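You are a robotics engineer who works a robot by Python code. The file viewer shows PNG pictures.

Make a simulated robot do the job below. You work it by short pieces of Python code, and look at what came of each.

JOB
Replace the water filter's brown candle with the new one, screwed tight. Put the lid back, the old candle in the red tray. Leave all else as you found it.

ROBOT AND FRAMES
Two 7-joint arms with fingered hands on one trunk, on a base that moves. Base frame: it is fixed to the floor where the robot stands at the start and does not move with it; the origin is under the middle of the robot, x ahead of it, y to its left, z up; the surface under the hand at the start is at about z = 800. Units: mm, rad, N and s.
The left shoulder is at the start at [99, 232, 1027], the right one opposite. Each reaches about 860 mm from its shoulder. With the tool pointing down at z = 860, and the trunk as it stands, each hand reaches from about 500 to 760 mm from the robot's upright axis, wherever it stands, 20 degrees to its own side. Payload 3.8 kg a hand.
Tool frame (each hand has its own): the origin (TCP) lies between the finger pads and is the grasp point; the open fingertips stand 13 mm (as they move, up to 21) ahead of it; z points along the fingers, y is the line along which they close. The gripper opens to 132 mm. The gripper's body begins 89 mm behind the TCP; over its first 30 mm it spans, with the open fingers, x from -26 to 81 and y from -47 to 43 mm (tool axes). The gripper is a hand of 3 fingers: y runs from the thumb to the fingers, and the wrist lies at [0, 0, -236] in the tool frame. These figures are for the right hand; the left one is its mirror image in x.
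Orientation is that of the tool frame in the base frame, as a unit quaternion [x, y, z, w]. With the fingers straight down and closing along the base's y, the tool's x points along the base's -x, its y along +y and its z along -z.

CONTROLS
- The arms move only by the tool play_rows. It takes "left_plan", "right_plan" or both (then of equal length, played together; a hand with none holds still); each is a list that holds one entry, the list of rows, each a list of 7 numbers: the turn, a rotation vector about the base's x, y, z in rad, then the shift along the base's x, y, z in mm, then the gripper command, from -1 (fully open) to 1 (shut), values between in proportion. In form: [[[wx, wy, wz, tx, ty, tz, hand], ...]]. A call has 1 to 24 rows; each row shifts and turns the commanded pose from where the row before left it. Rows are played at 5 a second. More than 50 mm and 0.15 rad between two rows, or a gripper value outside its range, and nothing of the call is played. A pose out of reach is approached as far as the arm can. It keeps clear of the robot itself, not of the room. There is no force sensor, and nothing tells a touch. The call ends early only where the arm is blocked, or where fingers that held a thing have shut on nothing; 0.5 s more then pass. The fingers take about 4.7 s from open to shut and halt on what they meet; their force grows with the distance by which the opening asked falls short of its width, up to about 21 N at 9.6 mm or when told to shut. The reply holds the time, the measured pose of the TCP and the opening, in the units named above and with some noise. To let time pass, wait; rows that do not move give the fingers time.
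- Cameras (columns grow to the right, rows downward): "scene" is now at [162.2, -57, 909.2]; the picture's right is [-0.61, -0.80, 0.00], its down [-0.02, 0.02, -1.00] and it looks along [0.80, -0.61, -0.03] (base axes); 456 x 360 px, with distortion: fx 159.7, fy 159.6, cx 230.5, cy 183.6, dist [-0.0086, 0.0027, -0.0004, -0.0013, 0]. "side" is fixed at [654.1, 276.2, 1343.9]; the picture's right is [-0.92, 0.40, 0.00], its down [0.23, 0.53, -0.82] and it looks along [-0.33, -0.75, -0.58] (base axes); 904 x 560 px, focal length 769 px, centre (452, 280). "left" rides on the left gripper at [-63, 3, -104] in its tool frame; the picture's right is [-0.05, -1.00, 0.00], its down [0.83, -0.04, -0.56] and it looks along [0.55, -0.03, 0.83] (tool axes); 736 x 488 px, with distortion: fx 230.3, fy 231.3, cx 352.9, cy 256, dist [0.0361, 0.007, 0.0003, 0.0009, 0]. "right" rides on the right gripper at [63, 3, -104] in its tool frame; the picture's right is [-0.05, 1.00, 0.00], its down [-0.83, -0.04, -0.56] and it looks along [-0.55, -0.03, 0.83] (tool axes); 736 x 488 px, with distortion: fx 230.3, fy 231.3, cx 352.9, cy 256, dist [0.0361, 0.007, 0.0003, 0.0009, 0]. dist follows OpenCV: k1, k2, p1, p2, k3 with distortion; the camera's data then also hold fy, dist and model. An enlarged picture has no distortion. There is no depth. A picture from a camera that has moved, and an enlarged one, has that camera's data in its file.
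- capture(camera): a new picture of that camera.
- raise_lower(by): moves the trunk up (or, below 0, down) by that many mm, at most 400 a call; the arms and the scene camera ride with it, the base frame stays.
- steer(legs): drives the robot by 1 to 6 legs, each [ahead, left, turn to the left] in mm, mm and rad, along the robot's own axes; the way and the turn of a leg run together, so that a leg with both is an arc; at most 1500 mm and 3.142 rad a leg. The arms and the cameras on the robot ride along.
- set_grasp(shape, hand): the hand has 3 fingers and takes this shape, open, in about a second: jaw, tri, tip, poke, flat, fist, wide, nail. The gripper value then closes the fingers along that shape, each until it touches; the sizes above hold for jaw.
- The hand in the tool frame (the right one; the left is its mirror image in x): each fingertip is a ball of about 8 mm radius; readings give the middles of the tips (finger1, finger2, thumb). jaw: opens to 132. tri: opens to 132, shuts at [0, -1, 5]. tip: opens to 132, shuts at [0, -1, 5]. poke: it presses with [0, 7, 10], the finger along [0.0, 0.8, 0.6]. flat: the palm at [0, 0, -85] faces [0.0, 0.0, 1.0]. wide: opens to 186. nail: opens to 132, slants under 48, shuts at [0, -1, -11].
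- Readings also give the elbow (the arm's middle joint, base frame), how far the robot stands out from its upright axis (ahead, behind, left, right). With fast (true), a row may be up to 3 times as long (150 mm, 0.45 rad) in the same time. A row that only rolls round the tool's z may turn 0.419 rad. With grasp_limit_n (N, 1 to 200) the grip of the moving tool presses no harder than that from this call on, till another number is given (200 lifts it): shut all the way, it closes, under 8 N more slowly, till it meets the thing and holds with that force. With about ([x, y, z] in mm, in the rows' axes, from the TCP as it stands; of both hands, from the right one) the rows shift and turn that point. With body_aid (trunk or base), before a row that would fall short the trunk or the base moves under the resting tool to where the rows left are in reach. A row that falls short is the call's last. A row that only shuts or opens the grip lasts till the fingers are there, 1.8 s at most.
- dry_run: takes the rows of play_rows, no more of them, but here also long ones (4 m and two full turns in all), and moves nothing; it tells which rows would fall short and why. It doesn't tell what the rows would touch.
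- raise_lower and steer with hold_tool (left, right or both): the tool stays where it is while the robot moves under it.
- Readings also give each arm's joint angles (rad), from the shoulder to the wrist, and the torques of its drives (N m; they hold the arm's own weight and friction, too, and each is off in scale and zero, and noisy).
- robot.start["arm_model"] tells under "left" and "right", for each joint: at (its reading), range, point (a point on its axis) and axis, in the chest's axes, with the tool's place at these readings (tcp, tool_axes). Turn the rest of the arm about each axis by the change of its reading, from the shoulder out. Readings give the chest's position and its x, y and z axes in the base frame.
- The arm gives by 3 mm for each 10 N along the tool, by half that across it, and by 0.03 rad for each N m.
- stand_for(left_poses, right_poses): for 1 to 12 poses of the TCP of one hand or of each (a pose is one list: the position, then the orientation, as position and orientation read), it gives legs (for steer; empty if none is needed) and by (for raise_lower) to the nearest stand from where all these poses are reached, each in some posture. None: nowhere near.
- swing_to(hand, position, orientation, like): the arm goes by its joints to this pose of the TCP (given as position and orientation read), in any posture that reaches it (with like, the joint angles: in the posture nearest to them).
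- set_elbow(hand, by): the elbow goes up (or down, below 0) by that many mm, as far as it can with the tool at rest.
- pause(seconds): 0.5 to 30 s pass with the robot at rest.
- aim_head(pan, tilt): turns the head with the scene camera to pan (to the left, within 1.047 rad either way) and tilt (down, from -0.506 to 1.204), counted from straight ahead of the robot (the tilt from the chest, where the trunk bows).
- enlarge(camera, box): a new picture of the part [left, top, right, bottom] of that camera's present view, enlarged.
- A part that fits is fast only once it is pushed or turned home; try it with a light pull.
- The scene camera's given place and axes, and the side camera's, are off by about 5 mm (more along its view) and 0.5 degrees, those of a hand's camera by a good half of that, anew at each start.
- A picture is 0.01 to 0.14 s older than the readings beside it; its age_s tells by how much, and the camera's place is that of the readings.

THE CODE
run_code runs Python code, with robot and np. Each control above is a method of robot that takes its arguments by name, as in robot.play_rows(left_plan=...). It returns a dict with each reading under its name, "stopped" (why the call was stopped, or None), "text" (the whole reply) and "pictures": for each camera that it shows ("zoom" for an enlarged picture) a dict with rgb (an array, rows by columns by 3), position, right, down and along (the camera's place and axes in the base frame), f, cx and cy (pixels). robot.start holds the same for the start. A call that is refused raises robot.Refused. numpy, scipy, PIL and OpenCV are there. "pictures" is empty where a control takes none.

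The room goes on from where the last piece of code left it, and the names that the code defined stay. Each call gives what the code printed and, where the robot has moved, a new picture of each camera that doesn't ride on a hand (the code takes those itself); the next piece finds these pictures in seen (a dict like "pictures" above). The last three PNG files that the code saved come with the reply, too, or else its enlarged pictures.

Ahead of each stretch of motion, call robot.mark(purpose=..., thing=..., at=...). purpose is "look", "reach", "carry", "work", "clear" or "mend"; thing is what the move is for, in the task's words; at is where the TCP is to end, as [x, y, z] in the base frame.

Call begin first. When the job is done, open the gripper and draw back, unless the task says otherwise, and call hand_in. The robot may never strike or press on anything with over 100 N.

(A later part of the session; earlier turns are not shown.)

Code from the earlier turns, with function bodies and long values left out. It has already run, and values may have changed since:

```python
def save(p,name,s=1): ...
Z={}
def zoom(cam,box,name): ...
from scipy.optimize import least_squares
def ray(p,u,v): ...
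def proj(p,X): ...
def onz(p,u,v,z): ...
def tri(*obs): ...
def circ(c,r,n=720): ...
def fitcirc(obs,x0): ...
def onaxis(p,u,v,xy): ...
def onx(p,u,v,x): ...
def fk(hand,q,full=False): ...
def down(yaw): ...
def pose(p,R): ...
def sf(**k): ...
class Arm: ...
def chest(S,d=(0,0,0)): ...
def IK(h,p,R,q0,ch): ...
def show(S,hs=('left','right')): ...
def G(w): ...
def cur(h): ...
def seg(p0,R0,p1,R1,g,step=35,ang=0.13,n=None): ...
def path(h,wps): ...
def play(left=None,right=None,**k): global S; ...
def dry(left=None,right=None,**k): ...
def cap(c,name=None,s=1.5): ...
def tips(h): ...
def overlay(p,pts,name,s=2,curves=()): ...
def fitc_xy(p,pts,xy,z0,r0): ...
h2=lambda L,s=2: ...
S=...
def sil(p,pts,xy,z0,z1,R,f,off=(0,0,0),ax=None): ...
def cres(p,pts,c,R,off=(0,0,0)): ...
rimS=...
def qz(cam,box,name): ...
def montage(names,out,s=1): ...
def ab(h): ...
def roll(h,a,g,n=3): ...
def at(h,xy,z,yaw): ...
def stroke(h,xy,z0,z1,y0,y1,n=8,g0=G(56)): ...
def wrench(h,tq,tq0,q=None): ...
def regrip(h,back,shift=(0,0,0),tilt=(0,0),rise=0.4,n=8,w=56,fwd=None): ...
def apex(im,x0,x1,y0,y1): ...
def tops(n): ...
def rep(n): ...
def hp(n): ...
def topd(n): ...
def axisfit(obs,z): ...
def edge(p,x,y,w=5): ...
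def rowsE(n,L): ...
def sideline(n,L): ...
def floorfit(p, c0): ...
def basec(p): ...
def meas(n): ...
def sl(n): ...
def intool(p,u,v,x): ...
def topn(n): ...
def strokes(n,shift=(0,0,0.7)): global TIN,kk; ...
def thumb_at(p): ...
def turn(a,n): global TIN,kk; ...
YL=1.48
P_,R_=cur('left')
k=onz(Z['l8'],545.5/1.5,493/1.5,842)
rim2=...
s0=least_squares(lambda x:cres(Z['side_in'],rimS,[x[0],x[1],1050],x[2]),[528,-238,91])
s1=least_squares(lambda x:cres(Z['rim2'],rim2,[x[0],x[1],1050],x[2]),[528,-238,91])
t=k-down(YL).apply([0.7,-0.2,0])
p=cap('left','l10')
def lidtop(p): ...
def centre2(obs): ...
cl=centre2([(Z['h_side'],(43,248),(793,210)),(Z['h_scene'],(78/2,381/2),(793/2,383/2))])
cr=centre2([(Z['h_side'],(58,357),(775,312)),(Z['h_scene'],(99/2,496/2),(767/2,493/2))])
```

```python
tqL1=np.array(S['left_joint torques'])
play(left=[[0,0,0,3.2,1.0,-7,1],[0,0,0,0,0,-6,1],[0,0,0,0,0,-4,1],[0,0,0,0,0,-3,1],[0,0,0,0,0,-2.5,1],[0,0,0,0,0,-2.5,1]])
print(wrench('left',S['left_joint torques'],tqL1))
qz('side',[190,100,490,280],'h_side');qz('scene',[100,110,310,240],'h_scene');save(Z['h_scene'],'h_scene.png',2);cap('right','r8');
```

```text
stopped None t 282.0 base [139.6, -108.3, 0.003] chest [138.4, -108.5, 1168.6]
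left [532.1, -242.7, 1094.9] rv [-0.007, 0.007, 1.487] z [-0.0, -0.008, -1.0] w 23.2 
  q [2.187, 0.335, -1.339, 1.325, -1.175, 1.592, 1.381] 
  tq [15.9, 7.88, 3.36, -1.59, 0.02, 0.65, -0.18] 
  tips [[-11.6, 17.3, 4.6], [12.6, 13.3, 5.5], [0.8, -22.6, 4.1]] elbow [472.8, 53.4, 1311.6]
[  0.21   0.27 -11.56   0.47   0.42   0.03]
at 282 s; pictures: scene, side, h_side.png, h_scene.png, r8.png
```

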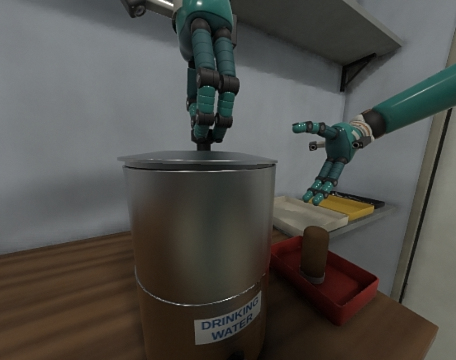

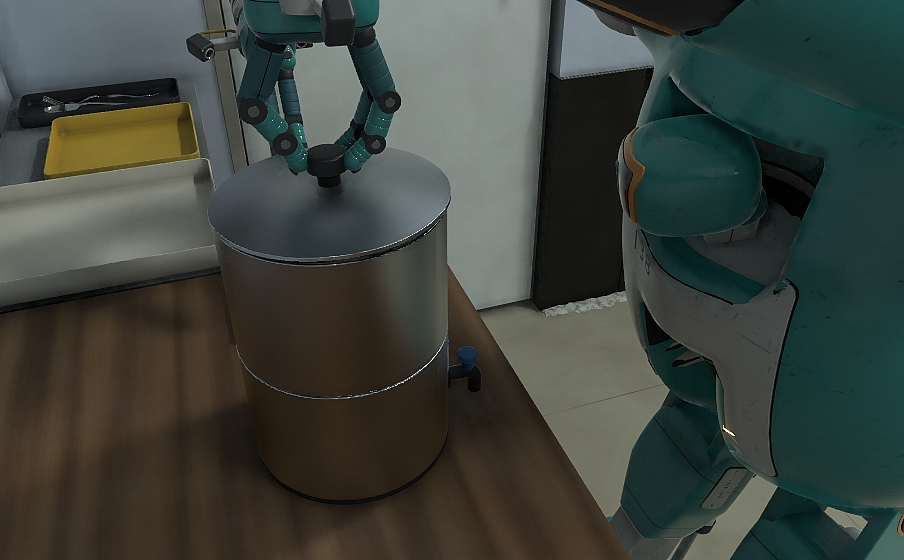

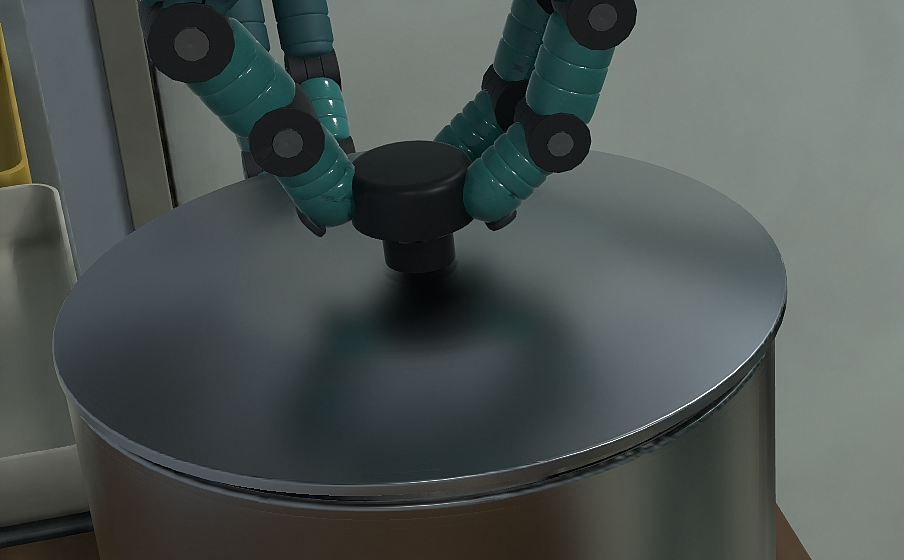

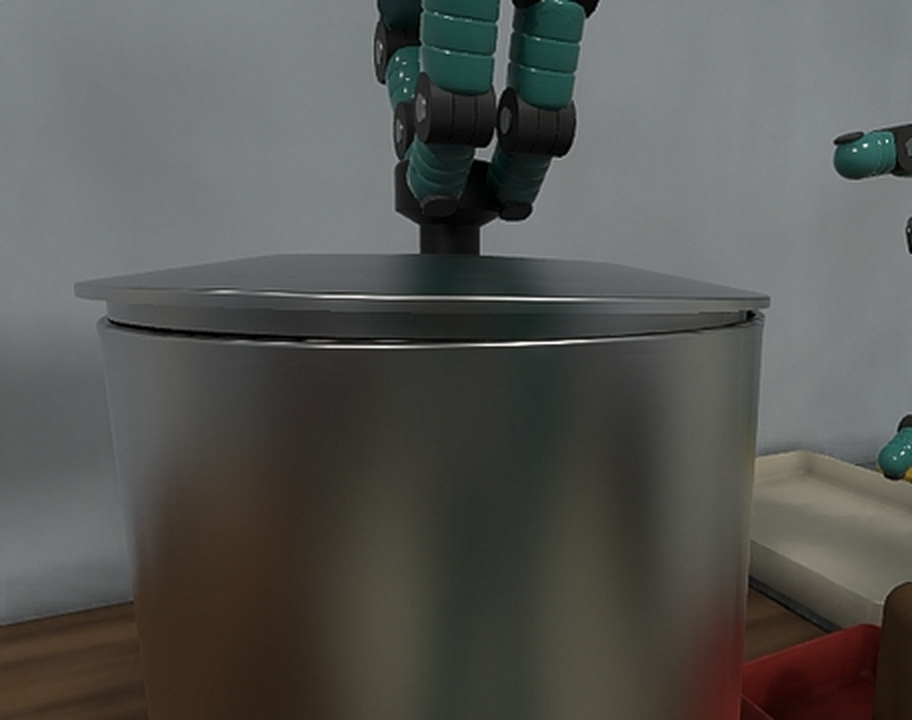

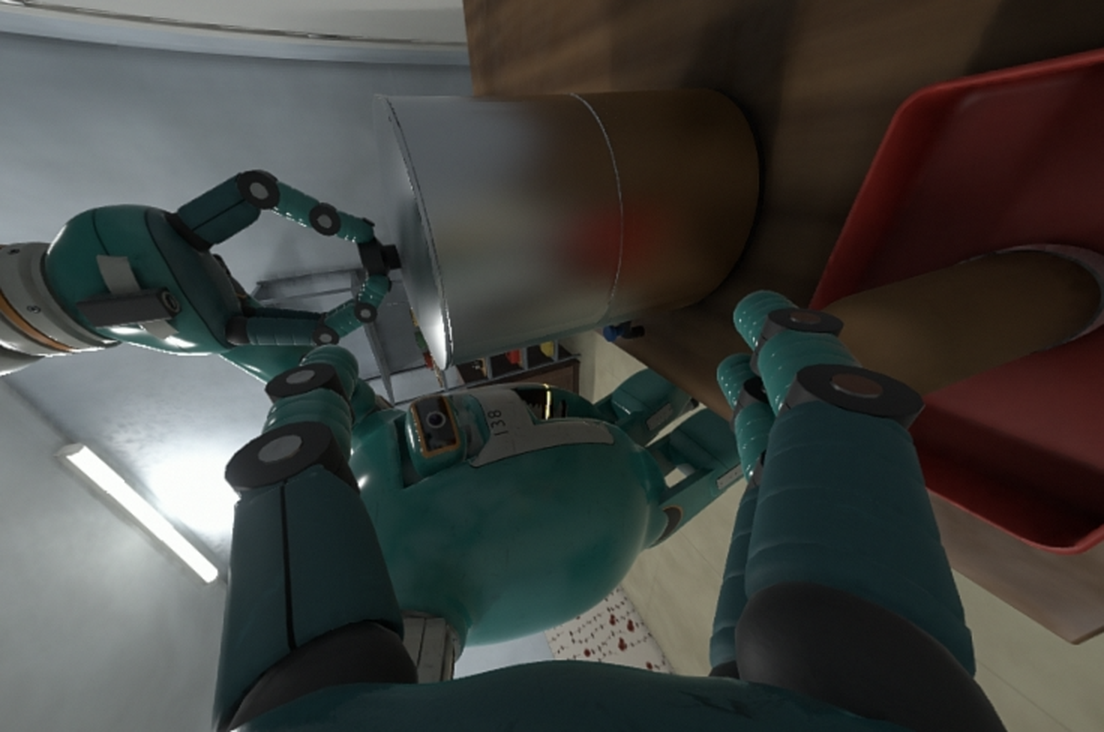

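```python
cl=centre2([(Z['h_side'],(52,345),(787,290)),(Z['h_scene'],(74/2,290/2),(771/2,302/2))])
cr=centre2([(Z['h_side'],(58,357),(775,312)),(Z['h_scene'],(97/2,324/2),(766/2,321/2))])
d=cr[0]-cl[0];print(cl,cr,d)
play(left=[[0,0,0,0,0,2.2,1],[0,0,0,float(d[0]),float(d[1]),0,1],[0,0,0,0,0,-1.5,1],[0,0,0,0,0,-1.5,1]])
print(wrench('left',S['left_joint torques'],tqL1))
qz('side',[190,100,490,280],'h_side');qz('scene',[100,110,310,240],'h_scene');save(Z['h_scene'],'h_scene.png',2);
```

```text
(array([ 529.56, -239.93]), [92.4, 93.7]) (array([ 530.33, -241.73]), [90.7, 92.1]) [ 0.77 -1.79]
stopped None t 283.0 base [139.6, -108.3, 0.003] chest [138.1, -107.0, 1168.2]
left [530.6, -243.8, 1092.5] rv [-0.004, 0.004, 1.485] z [-0.0, -0.006, -1.0] w 23.4 
  q [2.185, 0.326, -1.342, 1.316, -1.176, 1.592, 1.377] 
  tq [17.96, 8.84, 4.66, -2.3, -0.7, -0.08, -0.15] 
  tips [[-11.6, 17.3, 4.6], [12.6, 13.3, 5.5], [-0.5, -21.8, 3.6]] elbow [469.1, 50.5, 1310.7]
[ 1.56 -2.08 -8.13  0.39 -0.04  0.06]
at 283 s; pictures: scene, side, h_side.png, h_scene.png
```

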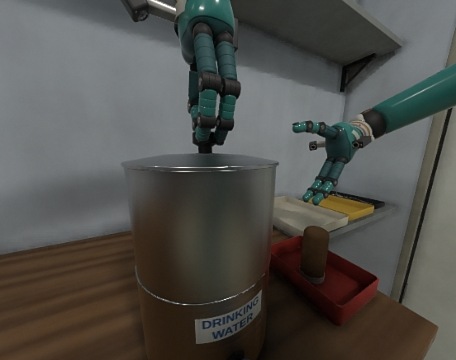

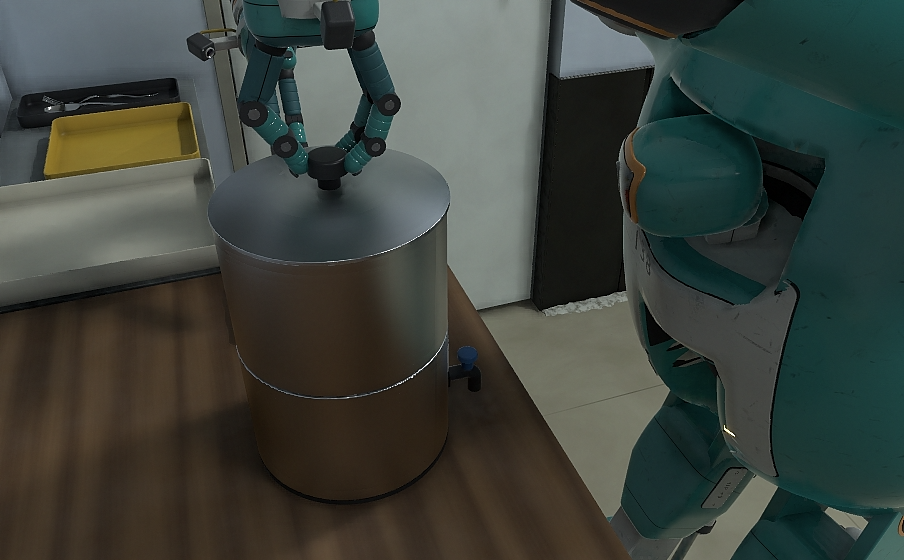

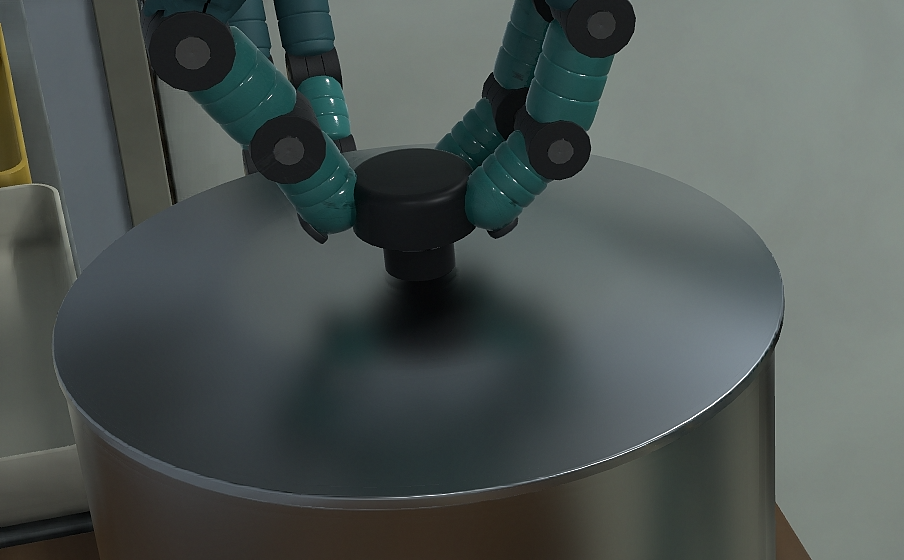

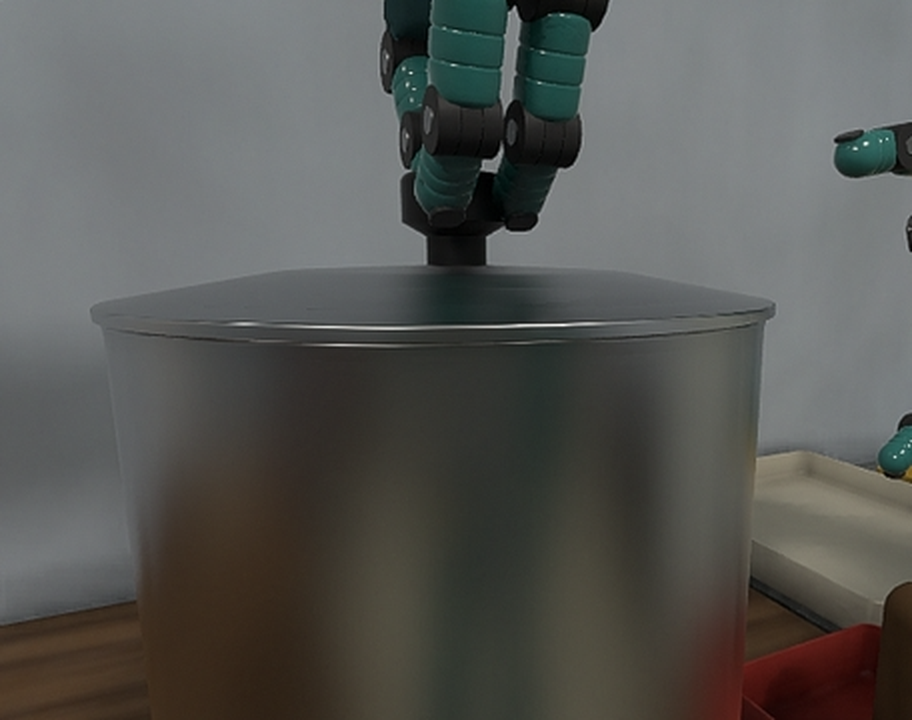

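```python
robot.mark(purpose='clear',thing='lid',at=[560,-70,1190])
play(left=[[0,0,0,0,0,1,1],[0,0,0,0,0,0,G(60)],[0,0,0,0,0,20,G(70)],[0,0,0,0,5,30,-1],[0,0,0,5,25,25,-1],[0,0,0,8,35,15,-1],[0,0,0,8,38,5,-1],[0,0,0,6,38,0,-1],[0,0,0,3,30,0,-1]])
qz('side',[190,120,490,520],'f_side');qz('scene',[100,110,400,360],'f_scene');save(Z['f_scene'],'f_scene.png',2);cap('left','f_left');
```

```text
stopped None t 286.3 base [139.6, -108.3, 0.003] chest [139.7, -107.5, 1168.2]
left [561.0, -77.6, 1183.8] rv [-0.004, 0.007, 1.485] z [-0.002, -0.007, -1.0] w 129.9 
  q [2.192, 0.796, -1.271, 1.534, -1.08, 1.77, 1.203] 
  tq [19.66, 6.93, 5.47, -2.84, -0.22, 0.16, -0.18] 
  tips [[-12.2, 74.0, 4.2], [12.4, 72.9, 6.0], [-0.4, -75.3, 4.1]] elbow [456.7, 194.8, 1346.4]
at 286 s; pictures: scene, side, f_side.png, f_scene.png, f_left.png
```

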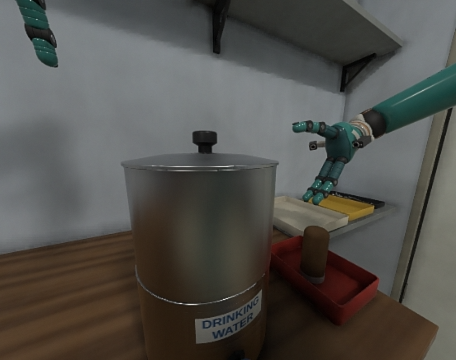

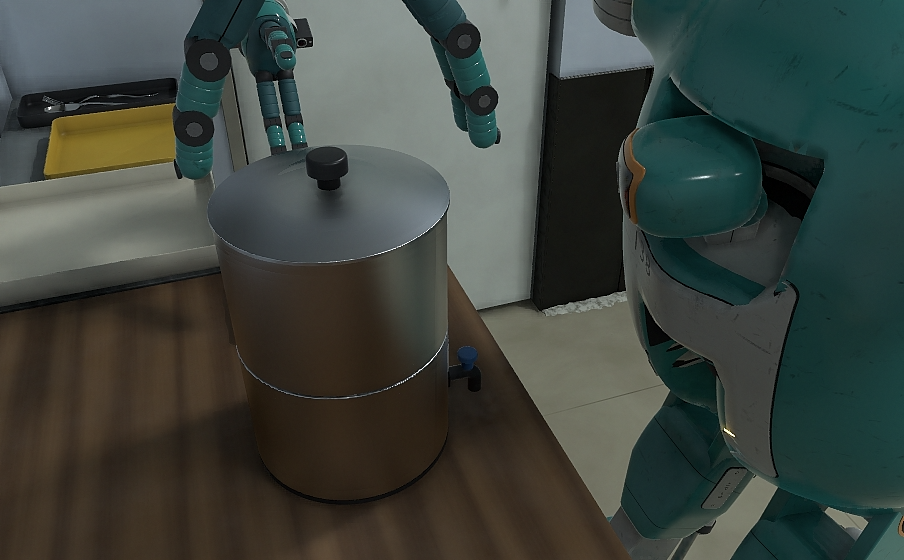

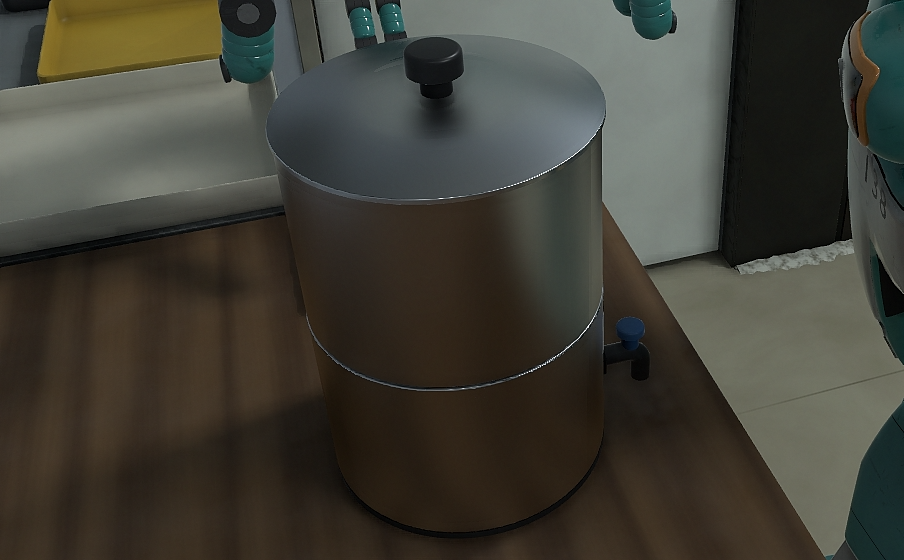

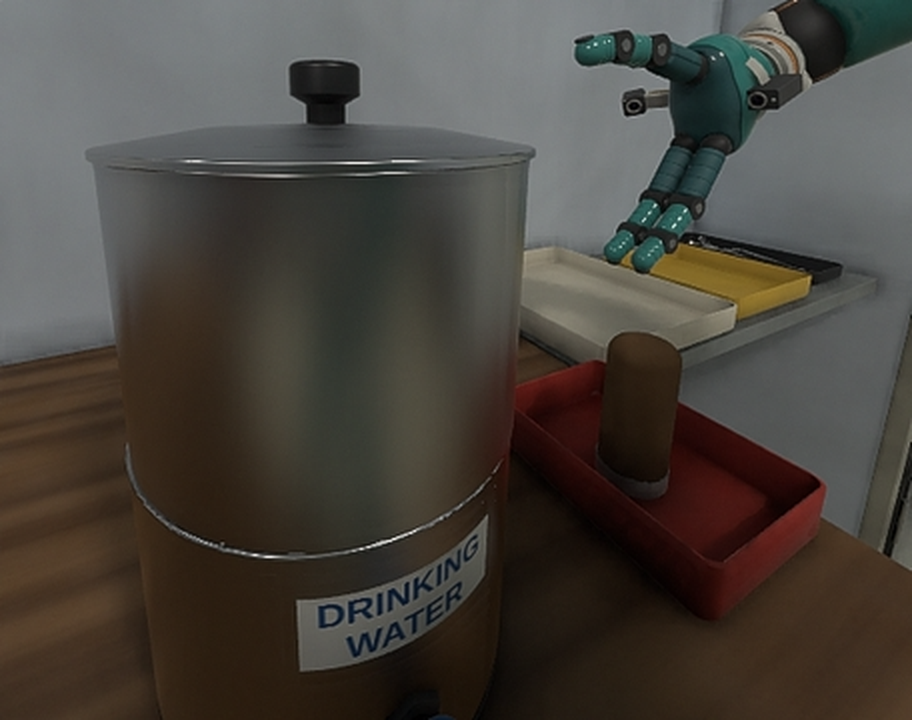

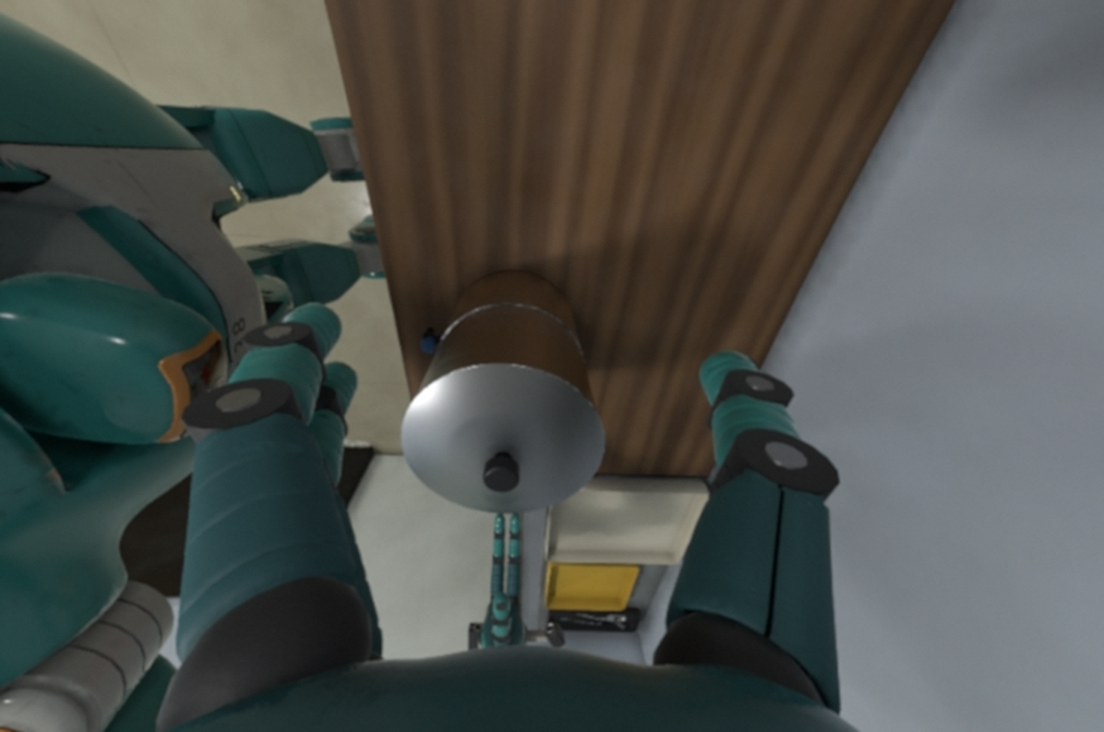

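```python
rr=[[0,0,0,-12,-10,22,-1]]*3
r=robot.dry_run(right_plan=[rr]);print(r['text'])
if 'every row is in reach' in r['text']:
    robot.mark(purpose='clear',thing='old candle',at=[482,-473,1108])
    play(right=rr)
```

```text
every row is in reach
right fingertips at the last pose, as now bent (base frame): [[490.0, -499.0, 1042.0], [466.0, -497.0, 1042.0], [482.0, -441.0, 1179.0]]
stopped None t 287.5 base [139.6, -108.3, 0.003] chest [139.9, -107.6, 1168.2]
right [481.7, -472.4, 1110.6] rv [-0.065, -1.7, 2.565] z [0.07, 0.918, -0.39] w 132.3 
  q [1.466, 2.039, -1.545, 1.733, -0.065, 1.421, -1.817] 
  tq [3.18, 5.07, 6.94, -1.46, 0.63, 0.28, -0.05] 
  tips [[12.3, 74.9, 5.3], [-11.9, 74.7, 5.3], [0.2, -75.4, 4.2]] elbow [178.6, -652.4, 1277.0]
at 288 s; pictures: scene, side
```

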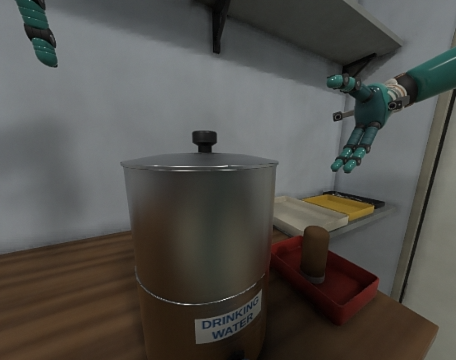

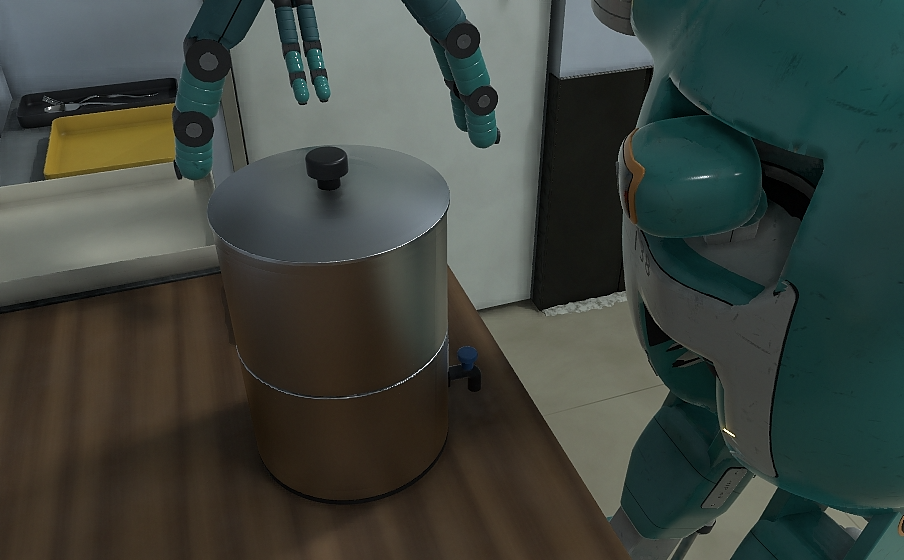

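Request:
hand_in()

```text
Handed in.
```

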